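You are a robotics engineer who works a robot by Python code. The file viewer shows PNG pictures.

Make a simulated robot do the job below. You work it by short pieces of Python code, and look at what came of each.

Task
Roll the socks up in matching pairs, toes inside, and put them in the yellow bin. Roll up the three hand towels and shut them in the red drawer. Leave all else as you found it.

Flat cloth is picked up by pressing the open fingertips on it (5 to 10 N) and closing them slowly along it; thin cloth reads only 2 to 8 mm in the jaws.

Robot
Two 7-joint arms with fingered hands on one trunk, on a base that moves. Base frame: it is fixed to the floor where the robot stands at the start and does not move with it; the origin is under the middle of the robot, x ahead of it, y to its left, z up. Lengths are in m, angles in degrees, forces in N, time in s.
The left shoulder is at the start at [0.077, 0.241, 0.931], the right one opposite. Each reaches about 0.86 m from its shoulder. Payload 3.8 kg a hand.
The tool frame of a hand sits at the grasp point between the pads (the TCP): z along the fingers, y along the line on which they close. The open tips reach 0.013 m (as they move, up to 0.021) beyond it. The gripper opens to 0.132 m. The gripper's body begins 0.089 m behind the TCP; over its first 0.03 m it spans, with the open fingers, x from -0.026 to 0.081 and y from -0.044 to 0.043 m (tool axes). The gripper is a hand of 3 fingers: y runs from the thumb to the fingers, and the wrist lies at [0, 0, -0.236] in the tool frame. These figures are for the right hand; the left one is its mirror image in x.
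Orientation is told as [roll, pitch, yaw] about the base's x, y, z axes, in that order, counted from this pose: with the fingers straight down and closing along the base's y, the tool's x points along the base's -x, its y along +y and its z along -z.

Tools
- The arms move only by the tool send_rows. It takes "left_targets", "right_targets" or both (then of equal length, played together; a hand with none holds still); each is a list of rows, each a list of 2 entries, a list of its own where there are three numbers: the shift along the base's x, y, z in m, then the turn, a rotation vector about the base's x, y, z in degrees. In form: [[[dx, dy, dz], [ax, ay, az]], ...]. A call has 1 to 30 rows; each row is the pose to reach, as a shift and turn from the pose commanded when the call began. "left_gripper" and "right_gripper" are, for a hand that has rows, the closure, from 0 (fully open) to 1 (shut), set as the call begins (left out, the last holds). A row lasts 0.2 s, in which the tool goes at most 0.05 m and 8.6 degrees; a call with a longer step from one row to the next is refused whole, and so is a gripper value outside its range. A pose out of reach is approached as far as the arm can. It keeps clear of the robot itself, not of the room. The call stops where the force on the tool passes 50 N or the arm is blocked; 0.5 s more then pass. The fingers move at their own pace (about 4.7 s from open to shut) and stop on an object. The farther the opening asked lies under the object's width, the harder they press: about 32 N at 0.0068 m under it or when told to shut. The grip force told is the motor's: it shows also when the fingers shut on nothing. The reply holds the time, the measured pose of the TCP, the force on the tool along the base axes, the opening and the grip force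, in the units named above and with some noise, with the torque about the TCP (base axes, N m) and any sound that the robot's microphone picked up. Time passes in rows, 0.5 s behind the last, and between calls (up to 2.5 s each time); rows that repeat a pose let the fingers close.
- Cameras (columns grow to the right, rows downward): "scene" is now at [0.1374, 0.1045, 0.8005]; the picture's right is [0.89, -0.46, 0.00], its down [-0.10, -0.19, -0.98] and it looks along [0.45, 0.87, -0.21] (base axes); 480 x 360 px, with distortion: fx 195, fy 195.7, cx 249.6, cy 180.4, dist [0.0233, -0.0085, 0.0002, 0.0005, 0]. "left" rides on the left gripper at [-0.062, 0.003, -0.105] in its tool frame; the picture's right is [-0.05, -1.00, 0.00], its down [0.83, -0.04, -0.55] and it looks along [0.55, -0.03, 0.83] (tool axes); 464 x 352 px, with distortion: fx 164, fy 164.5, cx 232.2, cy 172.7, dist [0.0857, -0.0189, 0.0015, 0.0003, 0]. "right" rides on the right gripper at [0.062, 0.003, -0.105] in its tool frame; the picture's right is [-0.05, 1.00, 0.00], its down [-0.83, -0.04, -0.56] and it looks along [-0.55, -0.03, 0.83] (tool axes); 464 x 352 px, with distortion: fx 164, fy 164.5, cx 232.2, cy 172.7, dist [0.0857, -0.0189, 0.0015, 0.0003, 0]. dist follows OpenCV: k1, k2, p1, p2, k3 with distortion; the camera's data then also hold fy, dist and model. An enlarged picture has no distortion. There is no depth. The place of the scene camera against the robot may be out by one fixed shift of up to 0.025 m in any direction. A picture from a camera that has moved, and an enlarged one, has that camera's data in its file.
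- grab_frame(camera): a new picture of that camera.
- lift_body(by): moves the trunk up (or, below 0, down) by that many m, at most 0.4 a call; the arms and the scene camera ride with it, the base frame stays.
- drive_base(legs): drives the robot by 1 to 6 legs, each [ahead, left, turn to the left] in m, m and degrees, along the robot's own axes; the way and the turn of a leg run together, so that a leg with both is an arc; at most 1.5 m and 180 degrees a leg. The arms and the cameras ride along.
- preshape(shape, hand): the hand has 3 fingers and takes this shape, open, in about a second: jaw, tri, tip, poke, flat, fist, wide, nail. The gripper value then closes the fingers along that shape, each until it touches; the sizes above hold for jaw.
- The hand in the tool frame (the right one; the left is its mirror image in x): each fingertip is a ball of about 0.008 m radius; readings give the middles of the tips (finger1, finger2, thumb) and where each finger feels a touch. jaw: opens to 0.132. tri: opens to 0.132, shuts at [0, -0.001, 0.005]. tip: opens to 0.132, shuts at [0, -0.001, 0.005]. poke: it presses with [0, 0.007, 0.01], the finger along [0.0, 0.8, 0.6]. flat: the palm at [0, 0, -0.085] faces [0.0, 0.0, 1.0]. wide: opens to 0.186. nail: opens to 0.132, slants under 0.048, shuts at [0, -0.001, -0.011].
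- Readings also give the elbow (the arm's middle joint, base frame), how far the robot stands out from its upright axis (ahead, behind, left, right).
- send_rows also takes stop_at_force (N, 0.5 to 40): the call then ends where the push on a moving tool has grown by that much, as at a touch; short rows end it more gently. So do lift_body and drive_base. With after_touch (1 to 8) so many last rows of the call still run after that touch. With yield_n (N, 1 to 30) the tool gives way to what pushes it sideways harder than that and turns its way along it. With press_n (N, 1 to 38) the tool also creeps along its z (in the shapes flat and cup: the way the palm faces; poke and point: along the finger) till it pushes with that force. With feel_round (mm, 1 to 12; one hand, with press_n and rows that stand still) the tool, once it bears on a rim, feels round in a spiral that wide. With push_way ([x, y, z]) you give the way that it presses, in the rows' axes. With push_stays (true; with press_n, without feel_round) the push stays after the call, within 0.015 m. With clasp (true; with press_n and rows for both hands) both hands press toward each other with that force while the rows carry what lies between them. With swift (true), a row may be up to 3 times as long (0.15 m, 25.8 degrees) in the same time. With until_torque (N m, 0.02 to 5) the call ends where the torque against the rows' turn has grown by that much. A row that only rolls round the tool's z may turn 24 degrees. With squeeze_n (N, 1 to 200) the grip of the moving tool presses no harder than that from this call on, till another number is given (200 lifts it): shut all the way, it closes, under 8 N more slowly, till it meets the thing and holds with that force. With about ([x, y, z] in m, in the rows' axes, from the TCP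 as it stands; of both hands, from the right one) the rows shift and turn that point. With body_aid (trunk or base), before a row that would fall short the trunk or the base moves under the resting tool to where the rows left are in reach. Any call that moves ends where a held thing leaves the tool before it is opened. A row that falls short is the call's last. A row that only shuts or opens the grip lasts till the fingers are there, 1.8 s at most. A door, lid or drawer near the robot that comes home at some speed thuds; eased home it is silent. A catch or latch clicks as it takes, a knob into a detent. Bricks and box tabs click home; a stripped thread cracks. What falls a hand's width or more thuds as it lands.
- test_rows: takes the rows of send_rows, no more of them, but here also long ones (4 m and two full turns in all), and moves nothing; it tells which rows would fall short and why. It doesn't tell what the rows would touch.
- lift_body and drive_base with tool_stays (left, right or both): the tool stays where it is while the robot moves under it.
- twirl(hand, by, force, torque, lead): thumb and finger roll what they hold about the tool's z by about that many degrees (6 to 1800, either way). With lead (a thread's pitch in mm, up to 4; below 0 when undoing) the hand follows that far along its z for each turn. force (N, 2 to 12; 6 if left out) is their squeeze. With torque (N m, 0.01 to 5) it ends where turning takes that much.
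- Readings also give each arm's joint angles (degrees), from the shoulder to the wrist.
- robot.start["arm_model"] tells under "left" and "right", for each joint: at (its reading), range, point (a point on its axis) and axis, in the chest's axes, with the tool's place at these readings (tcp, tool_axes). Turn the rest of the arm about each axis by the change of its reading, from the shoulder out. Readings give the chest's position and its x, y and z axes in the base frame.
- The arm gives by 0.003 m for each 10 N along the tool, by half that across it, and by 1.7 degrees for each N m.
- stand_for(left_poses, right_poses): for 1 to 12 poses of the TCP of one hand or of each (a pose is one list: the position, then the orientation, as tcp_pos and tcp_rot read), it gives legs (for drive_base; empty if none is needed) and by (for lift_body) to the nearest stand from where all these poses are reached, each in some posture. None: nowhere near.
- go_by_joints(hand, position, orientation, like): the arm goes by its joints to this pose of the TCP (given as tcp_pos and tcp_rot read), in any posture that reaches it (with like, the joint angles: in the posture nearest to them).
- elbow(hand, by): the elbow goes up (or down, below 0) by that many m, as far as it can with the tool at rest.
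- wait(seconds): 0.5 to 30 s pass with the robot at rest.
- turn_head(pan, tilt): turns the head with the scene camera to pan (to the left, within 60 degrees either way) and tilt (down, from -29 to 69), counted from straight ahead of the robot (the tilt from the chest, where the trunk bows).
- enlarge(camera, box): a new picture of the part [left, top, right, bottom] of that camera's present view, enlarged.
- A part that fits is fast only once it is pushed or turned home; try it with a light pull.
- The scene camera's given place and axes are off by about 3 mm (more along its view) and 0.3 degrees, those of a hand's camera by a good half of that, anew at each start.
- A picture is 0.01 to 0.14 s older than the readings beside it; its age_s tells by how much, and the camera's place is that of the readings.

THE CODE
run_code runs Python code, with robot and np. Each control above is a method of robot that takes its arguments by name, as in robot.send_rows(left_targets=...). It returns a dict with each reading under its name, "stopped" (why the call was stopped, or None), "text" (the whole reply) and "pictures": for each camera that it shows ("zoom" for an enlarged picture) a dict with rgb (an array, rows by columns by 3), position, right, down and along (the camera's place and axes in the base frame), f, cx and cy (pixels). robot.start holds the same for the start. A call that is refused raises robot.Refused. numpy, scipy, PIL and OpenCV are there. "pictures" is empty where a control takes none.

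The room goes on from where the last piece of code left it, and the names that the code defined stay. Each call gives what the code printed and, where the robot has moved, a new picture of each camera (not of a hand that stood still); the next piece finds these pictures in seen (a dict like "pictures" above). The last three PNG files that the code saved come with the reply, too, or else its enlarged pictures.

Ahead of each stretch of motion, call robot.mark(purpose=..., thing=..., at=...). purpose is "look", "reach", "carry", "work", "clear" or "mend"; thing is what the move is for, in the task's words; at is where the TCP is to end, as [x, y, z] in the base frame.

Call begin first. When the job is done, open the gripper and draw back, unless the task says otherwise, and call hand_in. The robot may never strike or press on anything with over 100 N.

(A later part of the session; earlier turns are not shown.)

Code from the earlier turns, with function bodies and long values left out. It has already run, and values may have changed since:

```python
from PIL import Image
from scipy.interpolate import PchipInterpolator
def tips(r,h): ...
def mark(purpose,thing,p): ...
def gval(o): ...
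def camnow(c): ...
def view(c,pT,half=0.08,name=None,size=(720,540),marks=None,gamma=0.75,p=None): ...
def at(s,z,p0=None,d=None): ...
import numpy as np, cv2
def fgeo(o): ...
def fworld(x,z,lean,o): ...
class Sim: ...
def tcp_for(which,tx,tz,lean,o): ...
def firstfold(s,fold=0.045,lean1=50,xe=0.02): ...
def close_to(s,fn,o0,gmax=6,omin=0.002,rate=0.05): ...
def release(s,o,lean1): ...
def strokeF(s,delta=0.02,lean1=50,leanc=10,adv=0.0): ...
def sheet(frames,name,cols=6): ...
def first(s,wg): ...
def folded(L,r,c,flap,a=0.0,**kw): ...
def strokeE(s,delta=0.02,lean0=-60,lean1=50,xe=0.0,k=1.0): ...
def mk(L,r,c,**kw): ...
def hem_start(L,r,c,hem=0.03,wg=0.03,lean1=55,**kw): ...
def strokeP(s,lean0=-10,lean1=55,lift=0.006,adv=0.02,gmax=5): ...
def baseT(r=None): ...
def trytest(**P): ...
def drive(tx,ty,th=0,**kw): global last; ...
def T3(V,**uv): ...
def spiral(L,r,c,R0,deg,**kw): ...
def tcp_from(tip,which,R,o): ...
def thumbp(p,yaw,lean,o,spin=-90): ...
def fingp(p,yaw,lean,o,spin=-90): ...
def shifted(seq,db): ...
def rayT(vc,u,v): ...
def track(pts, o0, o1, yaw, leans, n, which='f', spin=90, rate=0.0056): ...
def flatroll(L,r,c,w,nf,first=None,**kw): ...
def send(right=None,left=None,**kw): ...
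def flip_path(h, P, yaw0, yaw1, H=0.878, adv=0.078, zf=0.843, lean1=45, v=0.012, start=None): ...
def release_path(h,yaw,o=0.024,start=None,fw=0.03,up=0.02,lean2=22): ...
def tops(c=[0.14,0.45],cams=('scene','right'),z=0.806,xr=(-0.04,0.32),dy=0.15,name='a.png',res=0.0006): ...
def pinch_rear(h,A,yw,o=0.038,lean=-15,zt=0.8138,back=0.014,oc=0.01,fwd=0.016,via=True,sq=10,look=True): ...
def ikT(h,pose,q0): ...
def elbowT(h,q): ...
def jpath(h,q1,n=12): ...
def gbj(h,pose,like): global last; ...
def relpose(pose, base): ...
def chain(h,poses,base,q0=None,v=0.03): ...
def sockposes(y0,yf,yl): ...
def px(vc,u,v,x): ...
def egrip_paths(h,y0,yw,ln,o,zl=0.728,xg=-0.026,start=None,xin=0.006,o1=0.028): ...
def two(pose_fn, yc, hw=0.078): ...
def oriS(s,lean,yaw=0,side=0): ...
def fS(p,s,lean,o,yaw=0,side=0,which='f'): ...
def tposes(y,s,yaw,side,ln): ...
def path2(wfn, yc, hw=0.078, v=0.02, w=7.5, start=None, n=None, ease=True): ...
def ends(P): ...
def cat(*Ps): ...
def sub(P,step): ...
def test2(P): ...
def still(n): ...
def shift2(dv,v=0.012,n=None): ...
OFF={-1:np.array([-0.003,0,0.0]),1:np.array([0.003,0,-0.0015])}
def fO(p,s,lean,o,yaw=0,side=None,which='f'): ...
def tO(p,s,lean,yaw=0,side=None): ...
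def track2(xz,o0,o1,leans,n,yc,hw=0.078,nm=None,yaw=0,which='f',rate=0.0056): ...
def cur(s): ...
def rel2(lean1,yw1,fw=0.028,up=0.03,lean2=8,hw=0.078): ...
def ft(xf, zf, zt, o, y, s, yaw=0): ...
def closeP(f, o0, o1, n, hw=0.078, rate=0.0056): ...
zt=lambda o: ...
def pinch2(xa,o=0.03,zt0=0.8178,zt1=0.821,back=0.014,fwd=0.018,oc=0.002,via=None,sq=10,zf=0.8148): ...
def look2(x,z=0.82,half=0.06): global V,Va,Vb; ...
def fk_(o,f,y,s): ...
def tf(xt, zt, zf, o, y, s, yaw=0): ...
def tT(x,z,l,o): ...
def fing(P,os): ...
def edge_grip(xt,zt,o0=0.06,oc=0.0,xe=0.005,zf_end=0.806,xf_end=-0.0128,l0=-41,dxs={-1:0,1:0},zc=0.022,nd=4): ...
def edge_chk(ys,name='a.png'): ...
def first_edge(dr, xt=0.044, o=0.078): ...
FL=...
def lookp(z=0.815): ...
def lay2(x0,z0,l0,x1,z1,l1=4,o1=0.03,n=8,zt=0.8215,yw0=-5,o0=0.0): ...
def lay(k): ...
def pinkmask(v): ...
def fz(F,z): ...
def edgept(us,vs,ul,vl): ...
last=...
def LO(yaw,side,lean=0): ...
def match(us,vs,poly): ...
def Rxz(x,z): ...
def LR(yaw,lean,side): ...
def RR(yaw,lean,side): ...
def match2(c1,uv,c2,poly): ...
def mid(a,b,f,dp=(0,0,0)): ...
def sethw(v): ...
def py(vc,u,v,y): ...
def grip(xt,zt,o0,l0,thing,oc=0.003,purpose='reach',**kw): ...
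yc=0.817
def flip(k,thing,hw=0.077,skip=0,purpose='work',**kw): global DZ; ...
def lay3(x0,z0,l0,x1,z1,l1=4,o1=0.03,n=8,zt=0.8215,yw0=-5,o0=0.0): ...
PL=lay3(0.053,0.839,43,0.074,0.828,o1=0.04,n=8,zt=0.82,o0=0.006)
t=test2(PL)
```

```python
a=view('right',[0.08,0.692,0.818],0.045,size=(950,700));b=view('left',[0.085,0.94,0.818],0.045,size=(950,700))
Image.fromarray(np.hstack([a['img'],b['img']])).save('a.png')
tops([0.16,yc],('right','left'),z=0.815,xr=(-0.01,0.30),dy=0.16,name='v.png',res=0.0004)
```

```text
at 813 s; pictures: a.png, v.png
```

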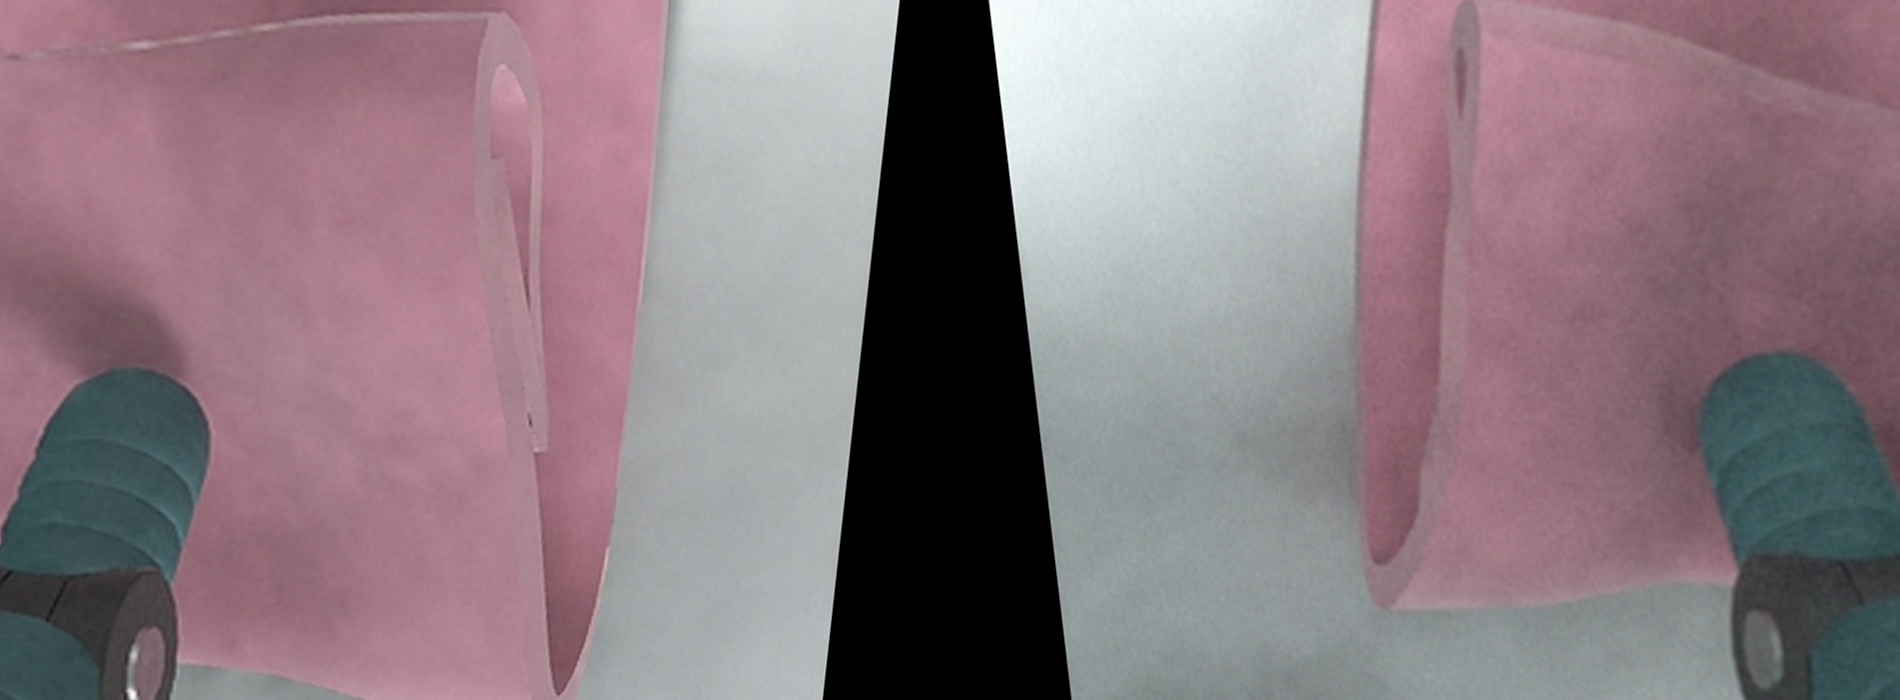

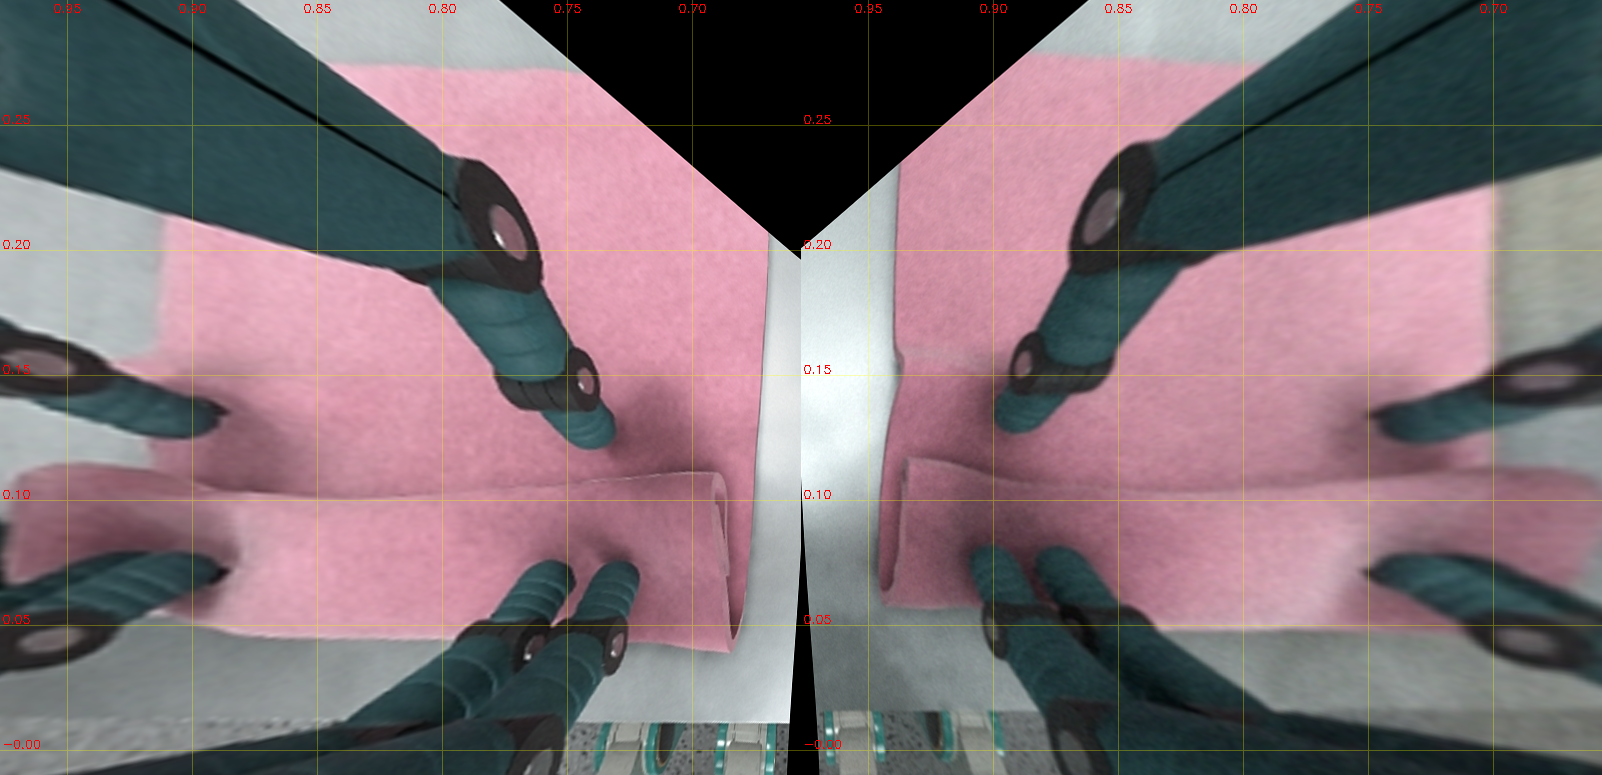

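```python
PU=path2(lambda y,s:[fO([0.068,y,0.833],s,3,0.04),fO([0.064,y,0.856],s,-3,0.04)],yc,v=0.008)
r=send(**PU);lookp(0.818)
```

```text
right T [0.0875 0.7389 0.8623] z-axis [ 0.05  0.11 -0.99] F [-1.6  0.7  0.5] open 0.0389 grip 0.0 q [106.2, 41.8, -112.5, 94.7, 103.6, -48.0, -113.8] tipz [0.8531 0.8567 0.8604]
left T [0.0944 0.8948 0.8605] z-axis [ 0.05 -0.11 -0.99] F [ 0.1  0.5 -0.8] open 0.0403 grip 0.1 q [97.9, 43.7, -101.1, 93.3, 96.1, -56.4, -113.0] tipz [0.8525 0.8558 0.8586]
    time: 814.6 | left joints allow a turn about the tool's z of: [60.0, -320.0] | right joints allow a turn about the tool's z of: [310.0, -60.0] | stops so far: 1, the hardest at 74 N
at 815 s; pictures: scene, right, left, a.png, b.png, v.png
```

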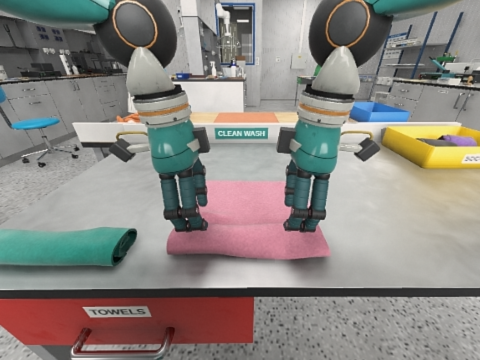

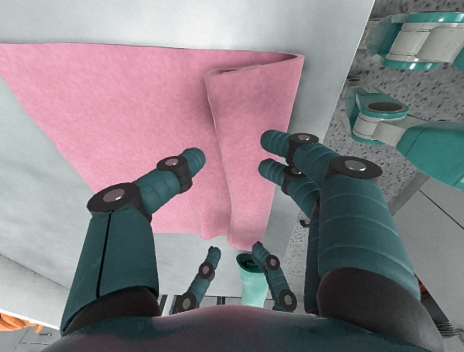

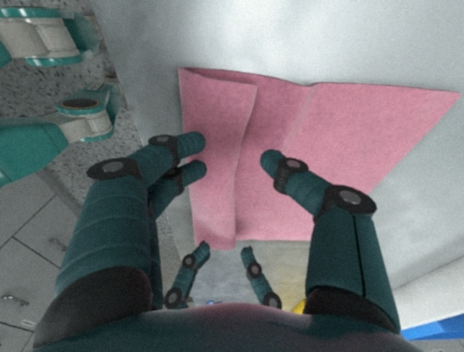

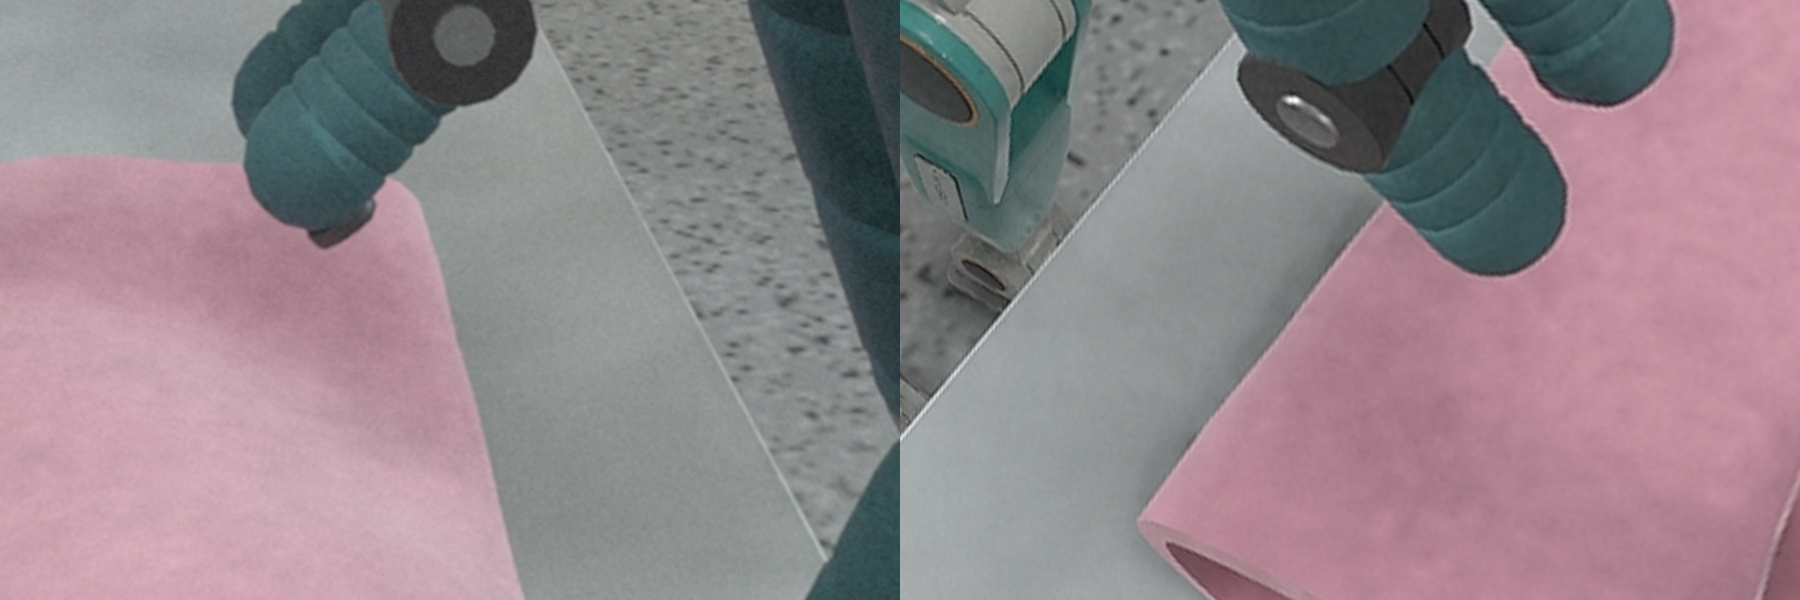

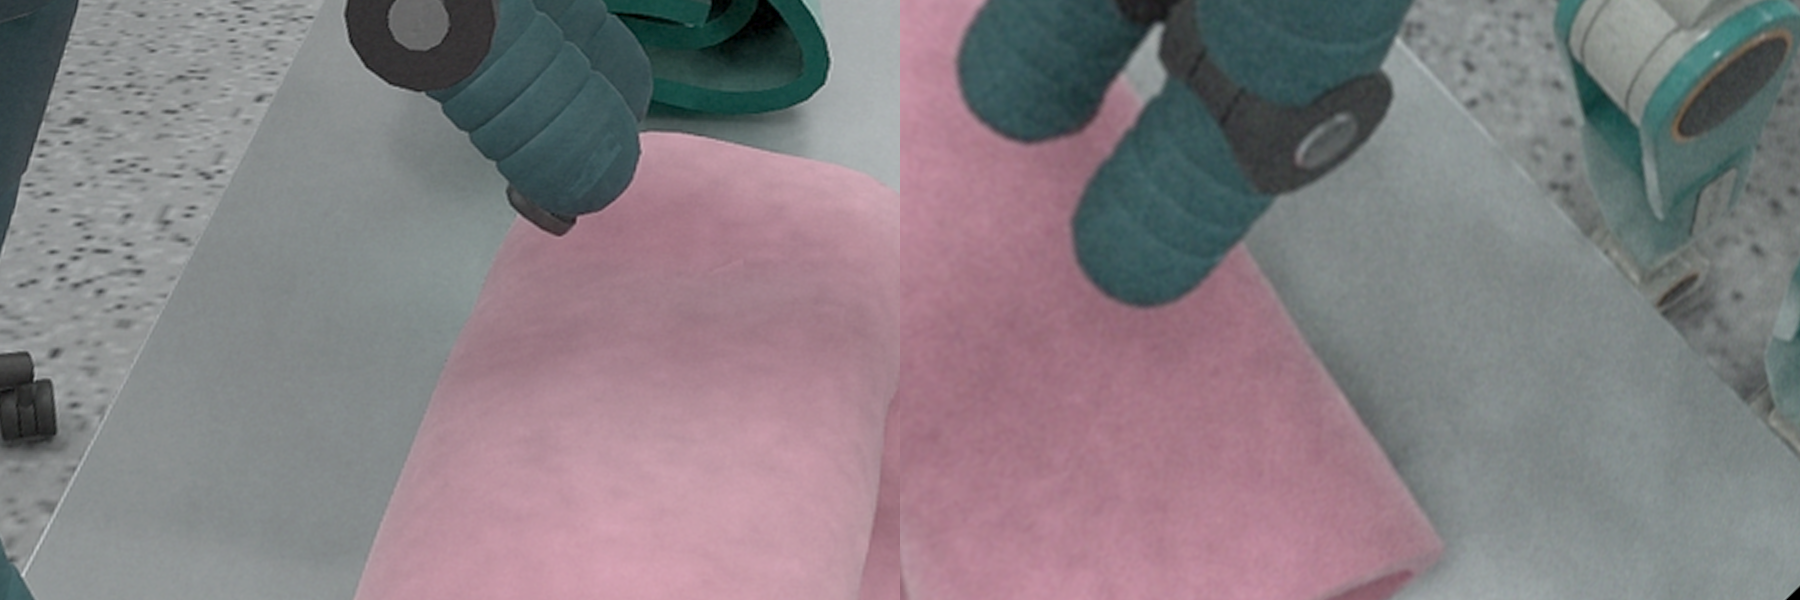

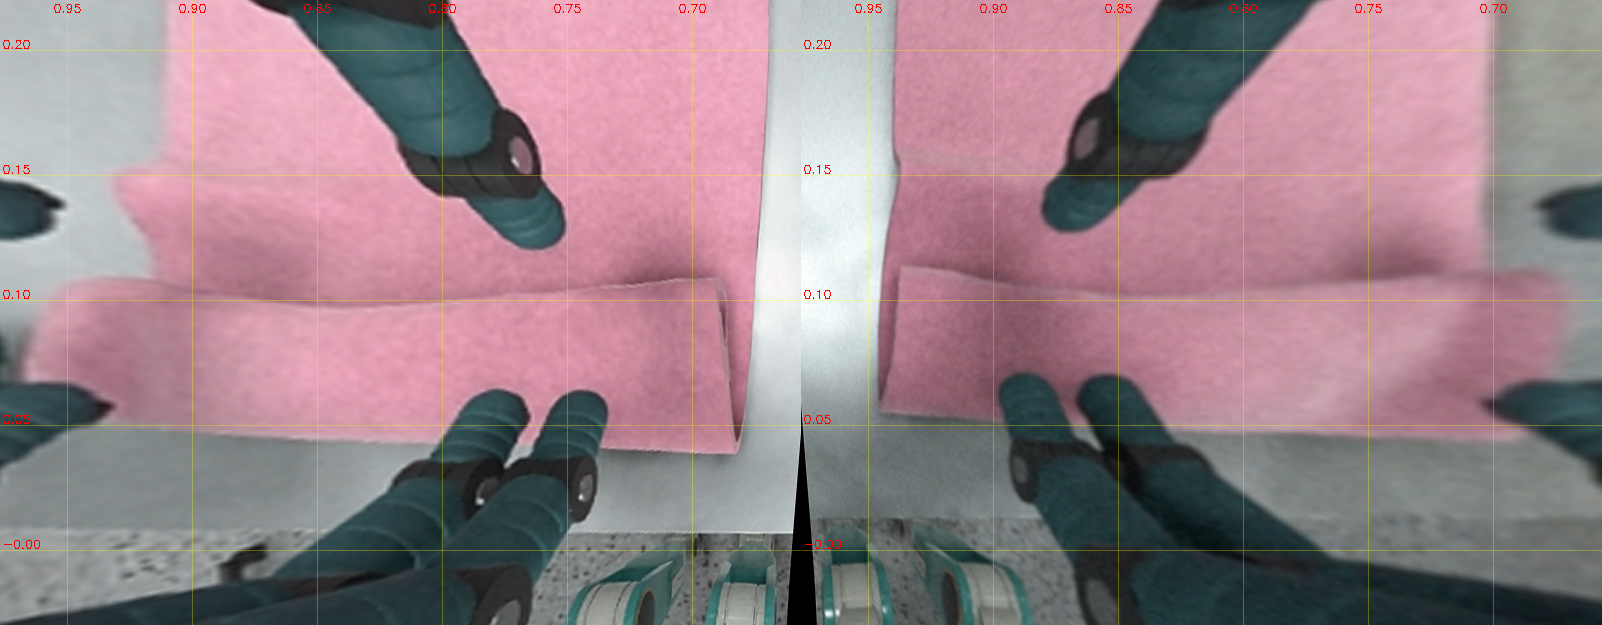

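```python
FR={-1:0.108,1:0.104};PU_={-1:0.027,1:0.016};o1=0.076
def tp(x,z,ln,o,y,s): return fO([x,y,z],s,ln,o,which='t')
n=12
def f(o,fr,y,s):
    K=np.array([[0,0.1205,0.859,-3],[2.5,FR[s]+0.016,0.838,10],[5,FR[s]+0.013,0.8175,20],[6,FR[s]+0.009,0.8165,20],[10,FR[s]+0.008-PU_[s],0.8165,17],[12,FR[s]+0.011-PU_[s],0.842,4]])
    x,z,l=PchipInterpolator(K[:,0],K[:,1:])(fr*n);return tp(x,z,l,o,y,s)
P=closeP(f,0.04,o1,n)
fing(P['right'],[min(o1,0.04+0.0056*i) for i in range(1,n+1)])
t=test2(P);print(t)
if t=='OK':
    mark('work','pink hand towel',P['right'][-1][0])
    r=send(**P,rg=gval(o1),lg=gval(o1));lookp(0.818)
```

```text
[0.057 0.74  0.852] [0.119 0.74  0.851]
[0.053 0.74  0.85 ] [0.12  0.74  0.842]
[0.048 0.74  0.848] [0.12  0.74  0.833]
[0.043 0.74  0.846] [0.119 0.74  0.823]
[0.037 0.74  0.845] [0.117 0.74  0.817]
[0.028 0.74  0.846] [0.113 0.74  0.816]
[0.019 0.74  0.847] [0.106 0.74  0.816]
[0.009 0.74  0.846] [0.097 0.74  0.816]
[0.    0.74  0.845] [0.089 0.74  0.816]
[-0.004  0.74   0.843] [0.085 0.74  0.816]
[-0.005  0.74   0.844] [0.086 0.74  0.825]
[-0.004  0.74   0.847] [0.088 0.74  0.842]
OK
right T [0.0409 0.7398 0.8493] z-axis [-0.07  0.11 -0.99] F [-1.8  0.7  0.6] open 0.0764 grip 0.1 q [105.6, 41.9, -113.5, 98.5, 108.4, -48.6, -114.1] tipz [0.8447 0.8483 0.8419]
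left T [0.0544 0.8947 0.8483] z-axis [-0.07 -0.1  -0.99] F [-0.1  0.4 -0.6] open 0.0757 grip 0.1 q [97.3, 43.7, -102.2, 95.6, 101.5, -57.7, -113.7] tipz [0.845  0.8478 0.8405]
    time: 818.1 | left joints allow a turn about the tool's z of: [60.0, -320.0] | right joints allow a turn about the tool's z of: [320.0, -60.0] | stops so far: 1, the hardest at 74 N
at 818 s; pictures: scene, right, left, a.png, b.png, v.png
```

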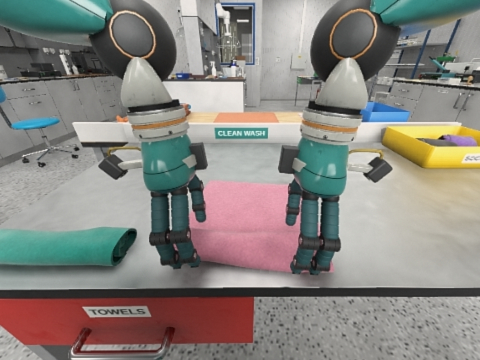

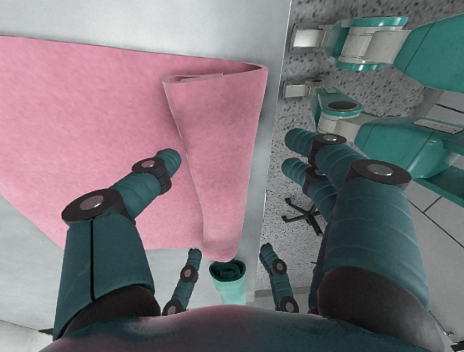

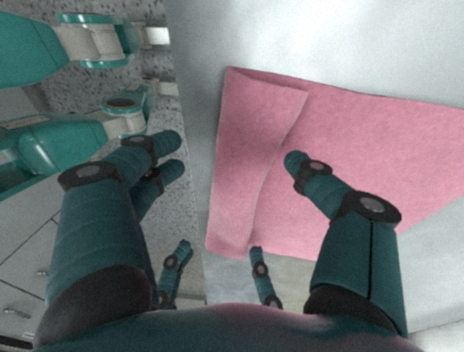

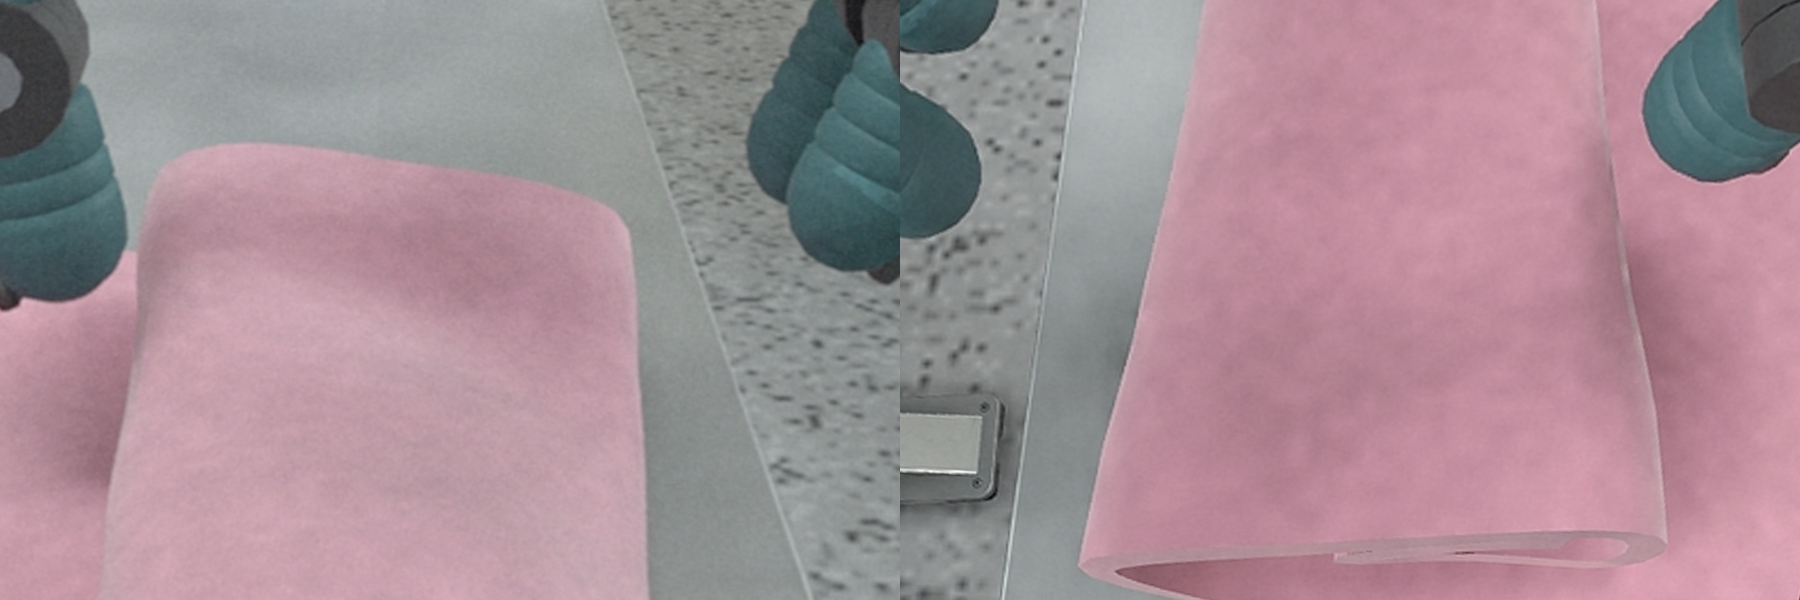

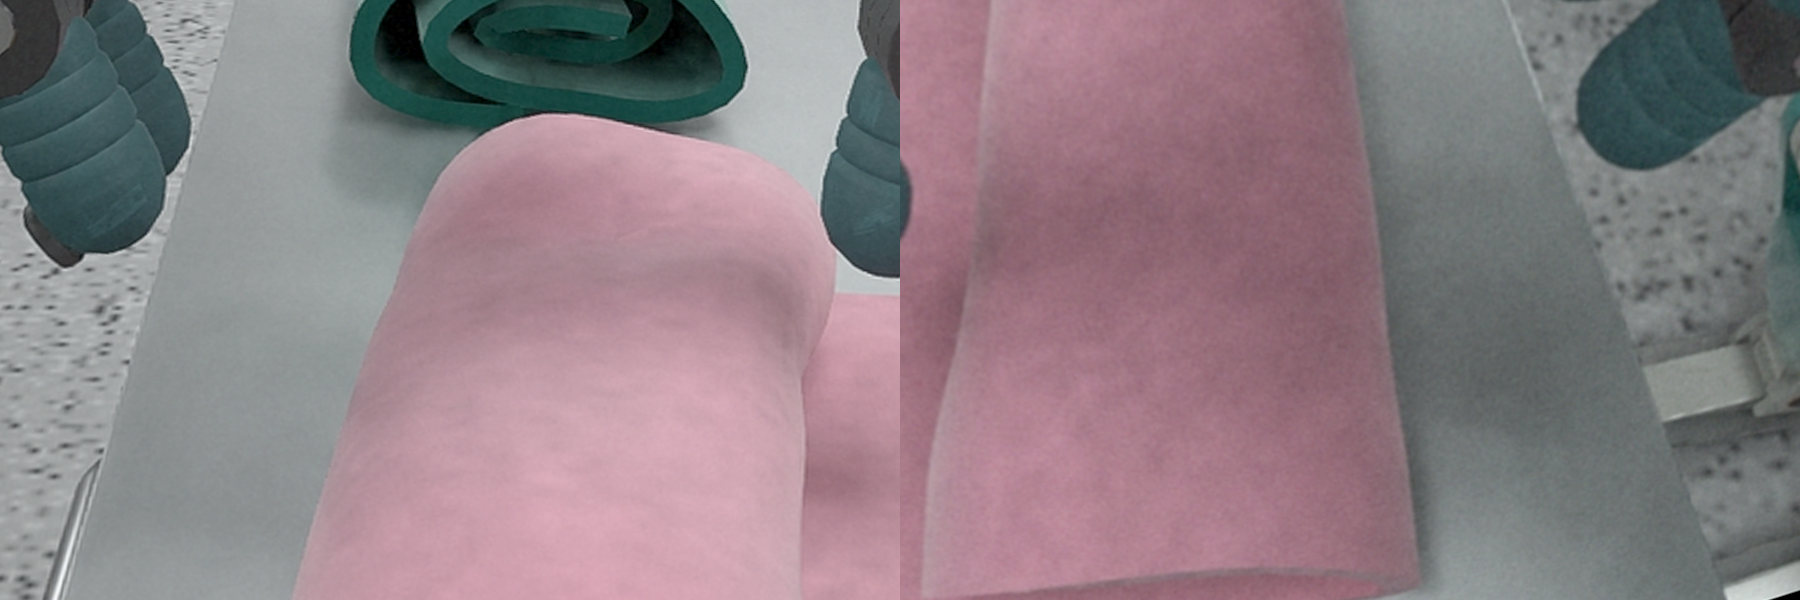

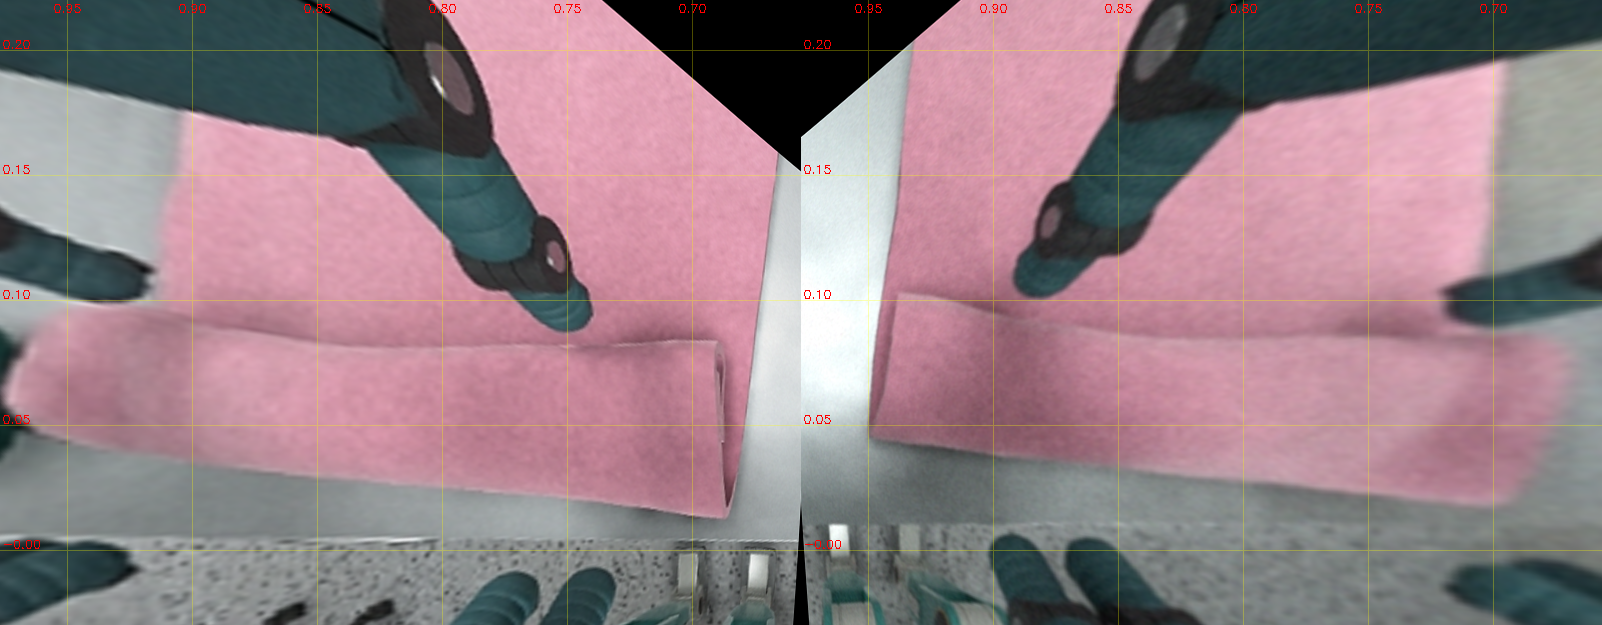

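```python
RE={-1:0.023,1:0.0355};o0,oq=0.076,0.04
A=path2(lambda y,s:[ft(RE[s]-0.016,0.83,0.834,o0,y,s),ft(RE[s]-0.012,0.8138,0.8172,o0,y,s)],yc,v=0.012)
B=closeP(lambda oo,f,y,s:ft(RE[s]-0.012+0.004*min(1,f*3)-(0.012*f if s>0 else 0),0.8138,0.8172,oo,y,s),o0,oq,7)
t=test2(cat(A,B));print(t)
if t=='OK':
    mark('work','pink hand towel',B['right'][-1][0])
    send(**A,quiet=True)
    r=send(**B,rg=gval(oq),lg=gval(oq));look2(0.04,0.822,0.06)
```

```text
OK
right T [0.0384 0.7392 0.82  ] z-axis [ 0.04  0.1  -0.99] F [-1.5  0.7  0.8] open 0.0329 grip 1.3 q [106.6, 39.5, -119.3, 103.1, 94.8, -40.1, -101.0] tipz [0.8129 0.8149 0.8187]
left T [0.045  0.8941 0.8196] z-axis [ 0.04 -0.1  -0.99] F [ 0.4  0.2 -0.4] open 0.0329 grip 0.9 q [96.1, 43.6, -105.4, 101.8, 88.1, -51.5, -102.5] tipz [0.8125 0.8155 0.817 ]
    time: 821.2 | left joints allow a turn about the tool's z of: [70.0, -270.0] | right joints allow a turn about the tool's z of: [300.0, -70.0] | stops so far: 1, the hardest at 74 N
at 821 s; pictures: scene, right, left, v.png, a.png, b.png
```

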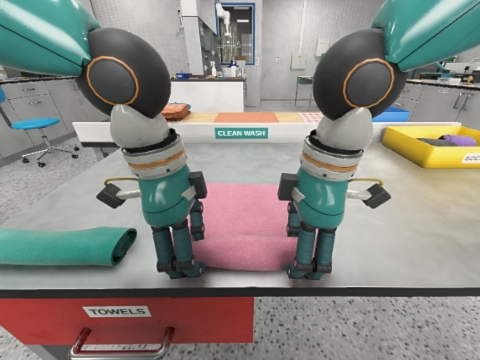

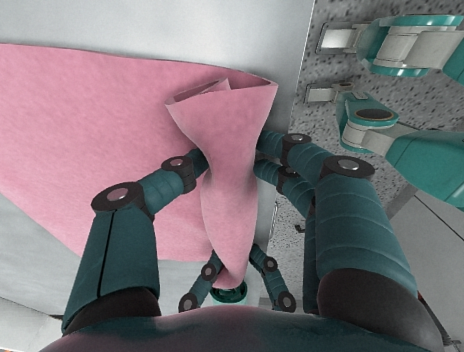

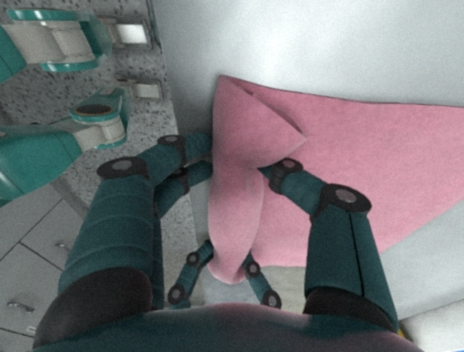

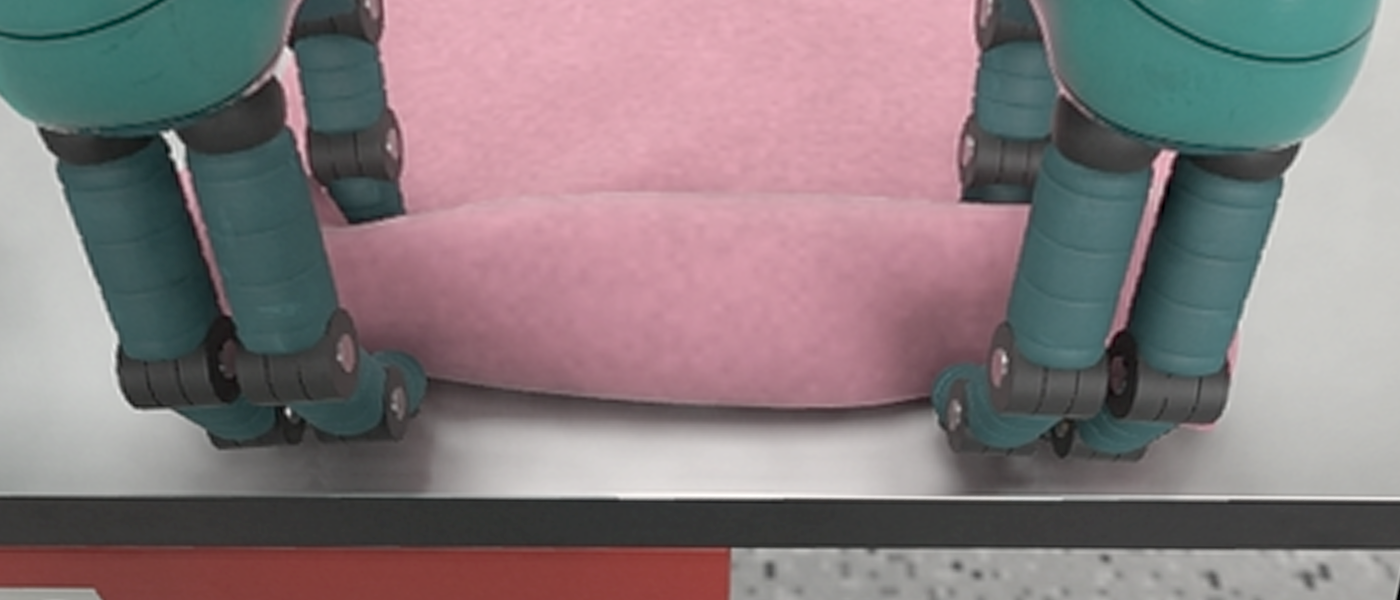

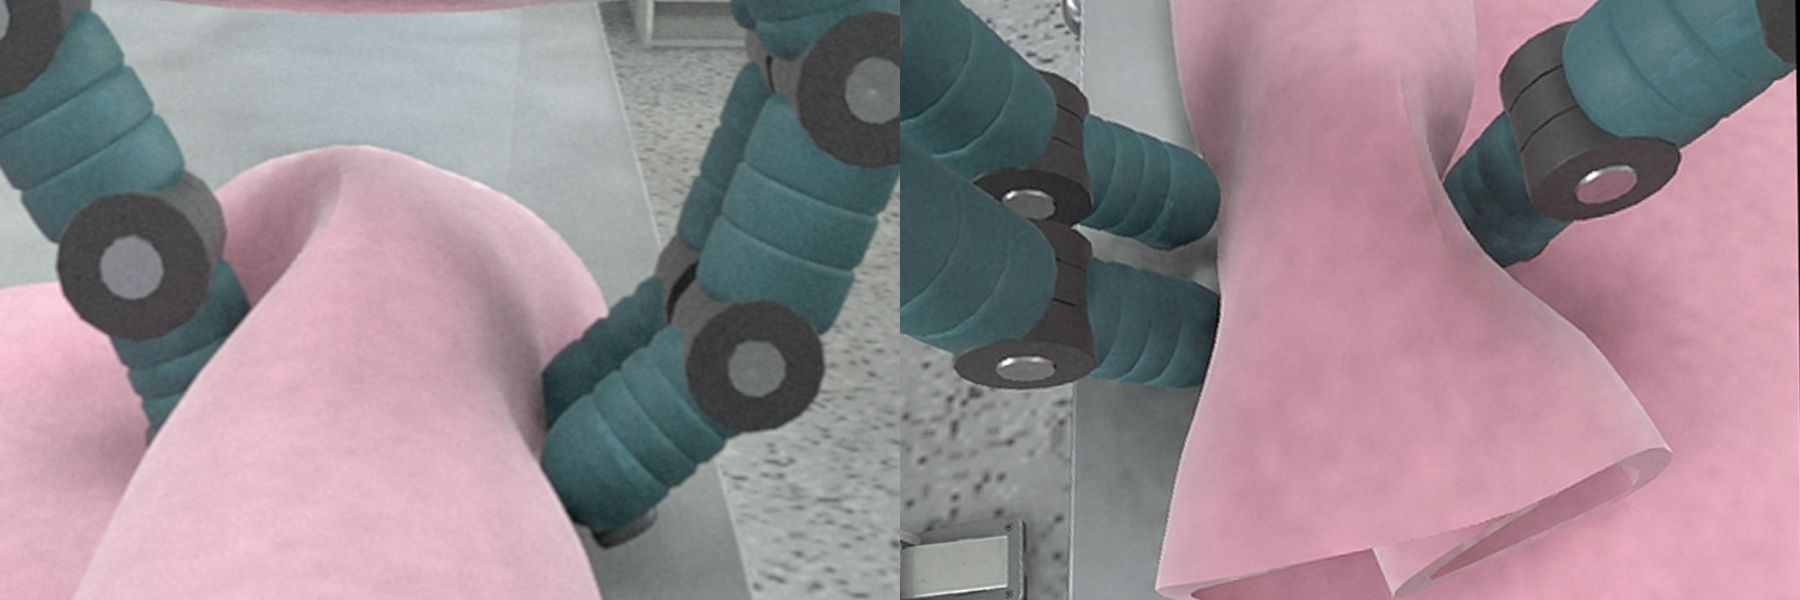

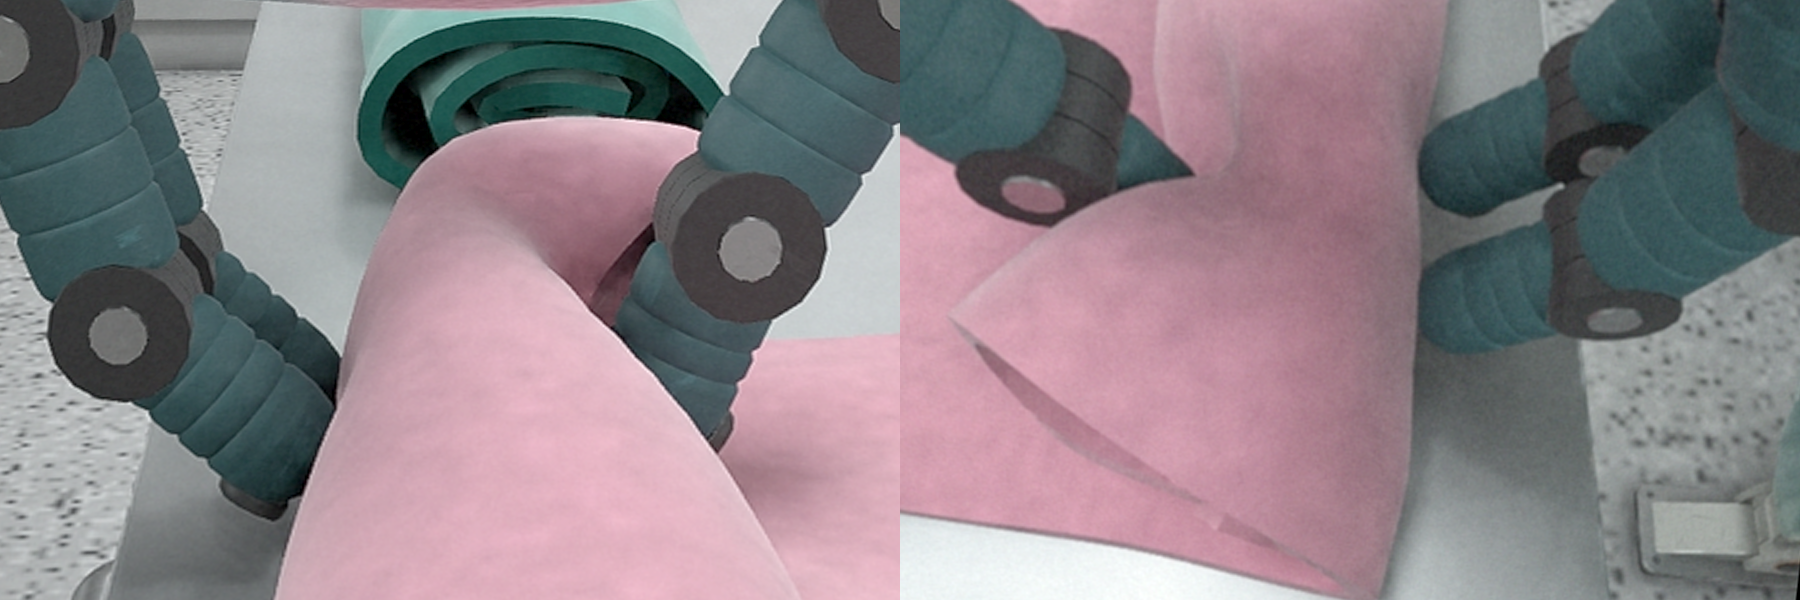

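```python
TX={s:float((tips(last,h)[2]-OFF[s])[0]) for h,s in (('right',-1),('left',1))};print(TX)
o1=0.066;n=9
def f(o,fr,y,s):
    K=np.array([[0,TX[s],0.8178,-2],[4,TX[s],0.8178,0],[6,TX[s]+0.004,0.822,0],[7.5,TX[s]+0.008,0.838,-2],[9,TX[s]+0.004,0.856,-7]])
    x,z,l=PchipInterpolator(K[:,0],K[:,1:])(fr*n);return tp(x,z,l,o,y,s)
P=closeP(f,0.033,o1,n)
t=test2(P);print(t)
if t=='OK':
    r=send(**P,rg=gval(o1),lg=gval(o1));lookp(0.818)
```

```text
{-1: 0.0673069798398156, 1: 0.06751518815203324}
OK
right T [0.0246 0.7393 0.8555] z-axis [ 0.12  0.11 -0.99] F [-1.5  0.8  0.9] open 0.0658 grip 0.1 q [113.5, 42.2, -121.5, 112.9, 86.2, -38.5, -88.9] tipz [0.8445 0.8458 0.8565]
left T [0.0314 0.8943 0.8541] z-axis [ 0.12 -0.11 -0.99] F [-0.2  0.4 -0.8] open 0.066 grip 0.1 q [101.3, 47.0, -106.4, 111.5, 82.0, -51.7, -92.8] tipz [0.8429 0.8451 0.8554]
    time: 823.4 | left joints allow a turn about the tool's z of: [80.0, -270.0] | right joints allow a turn about the tool's z of: [260.0, -80.0] | stops so far: 1, the hardest at 74 N
at 823 s; pictures: scene, right, left, a.png, b.png, v.png
```

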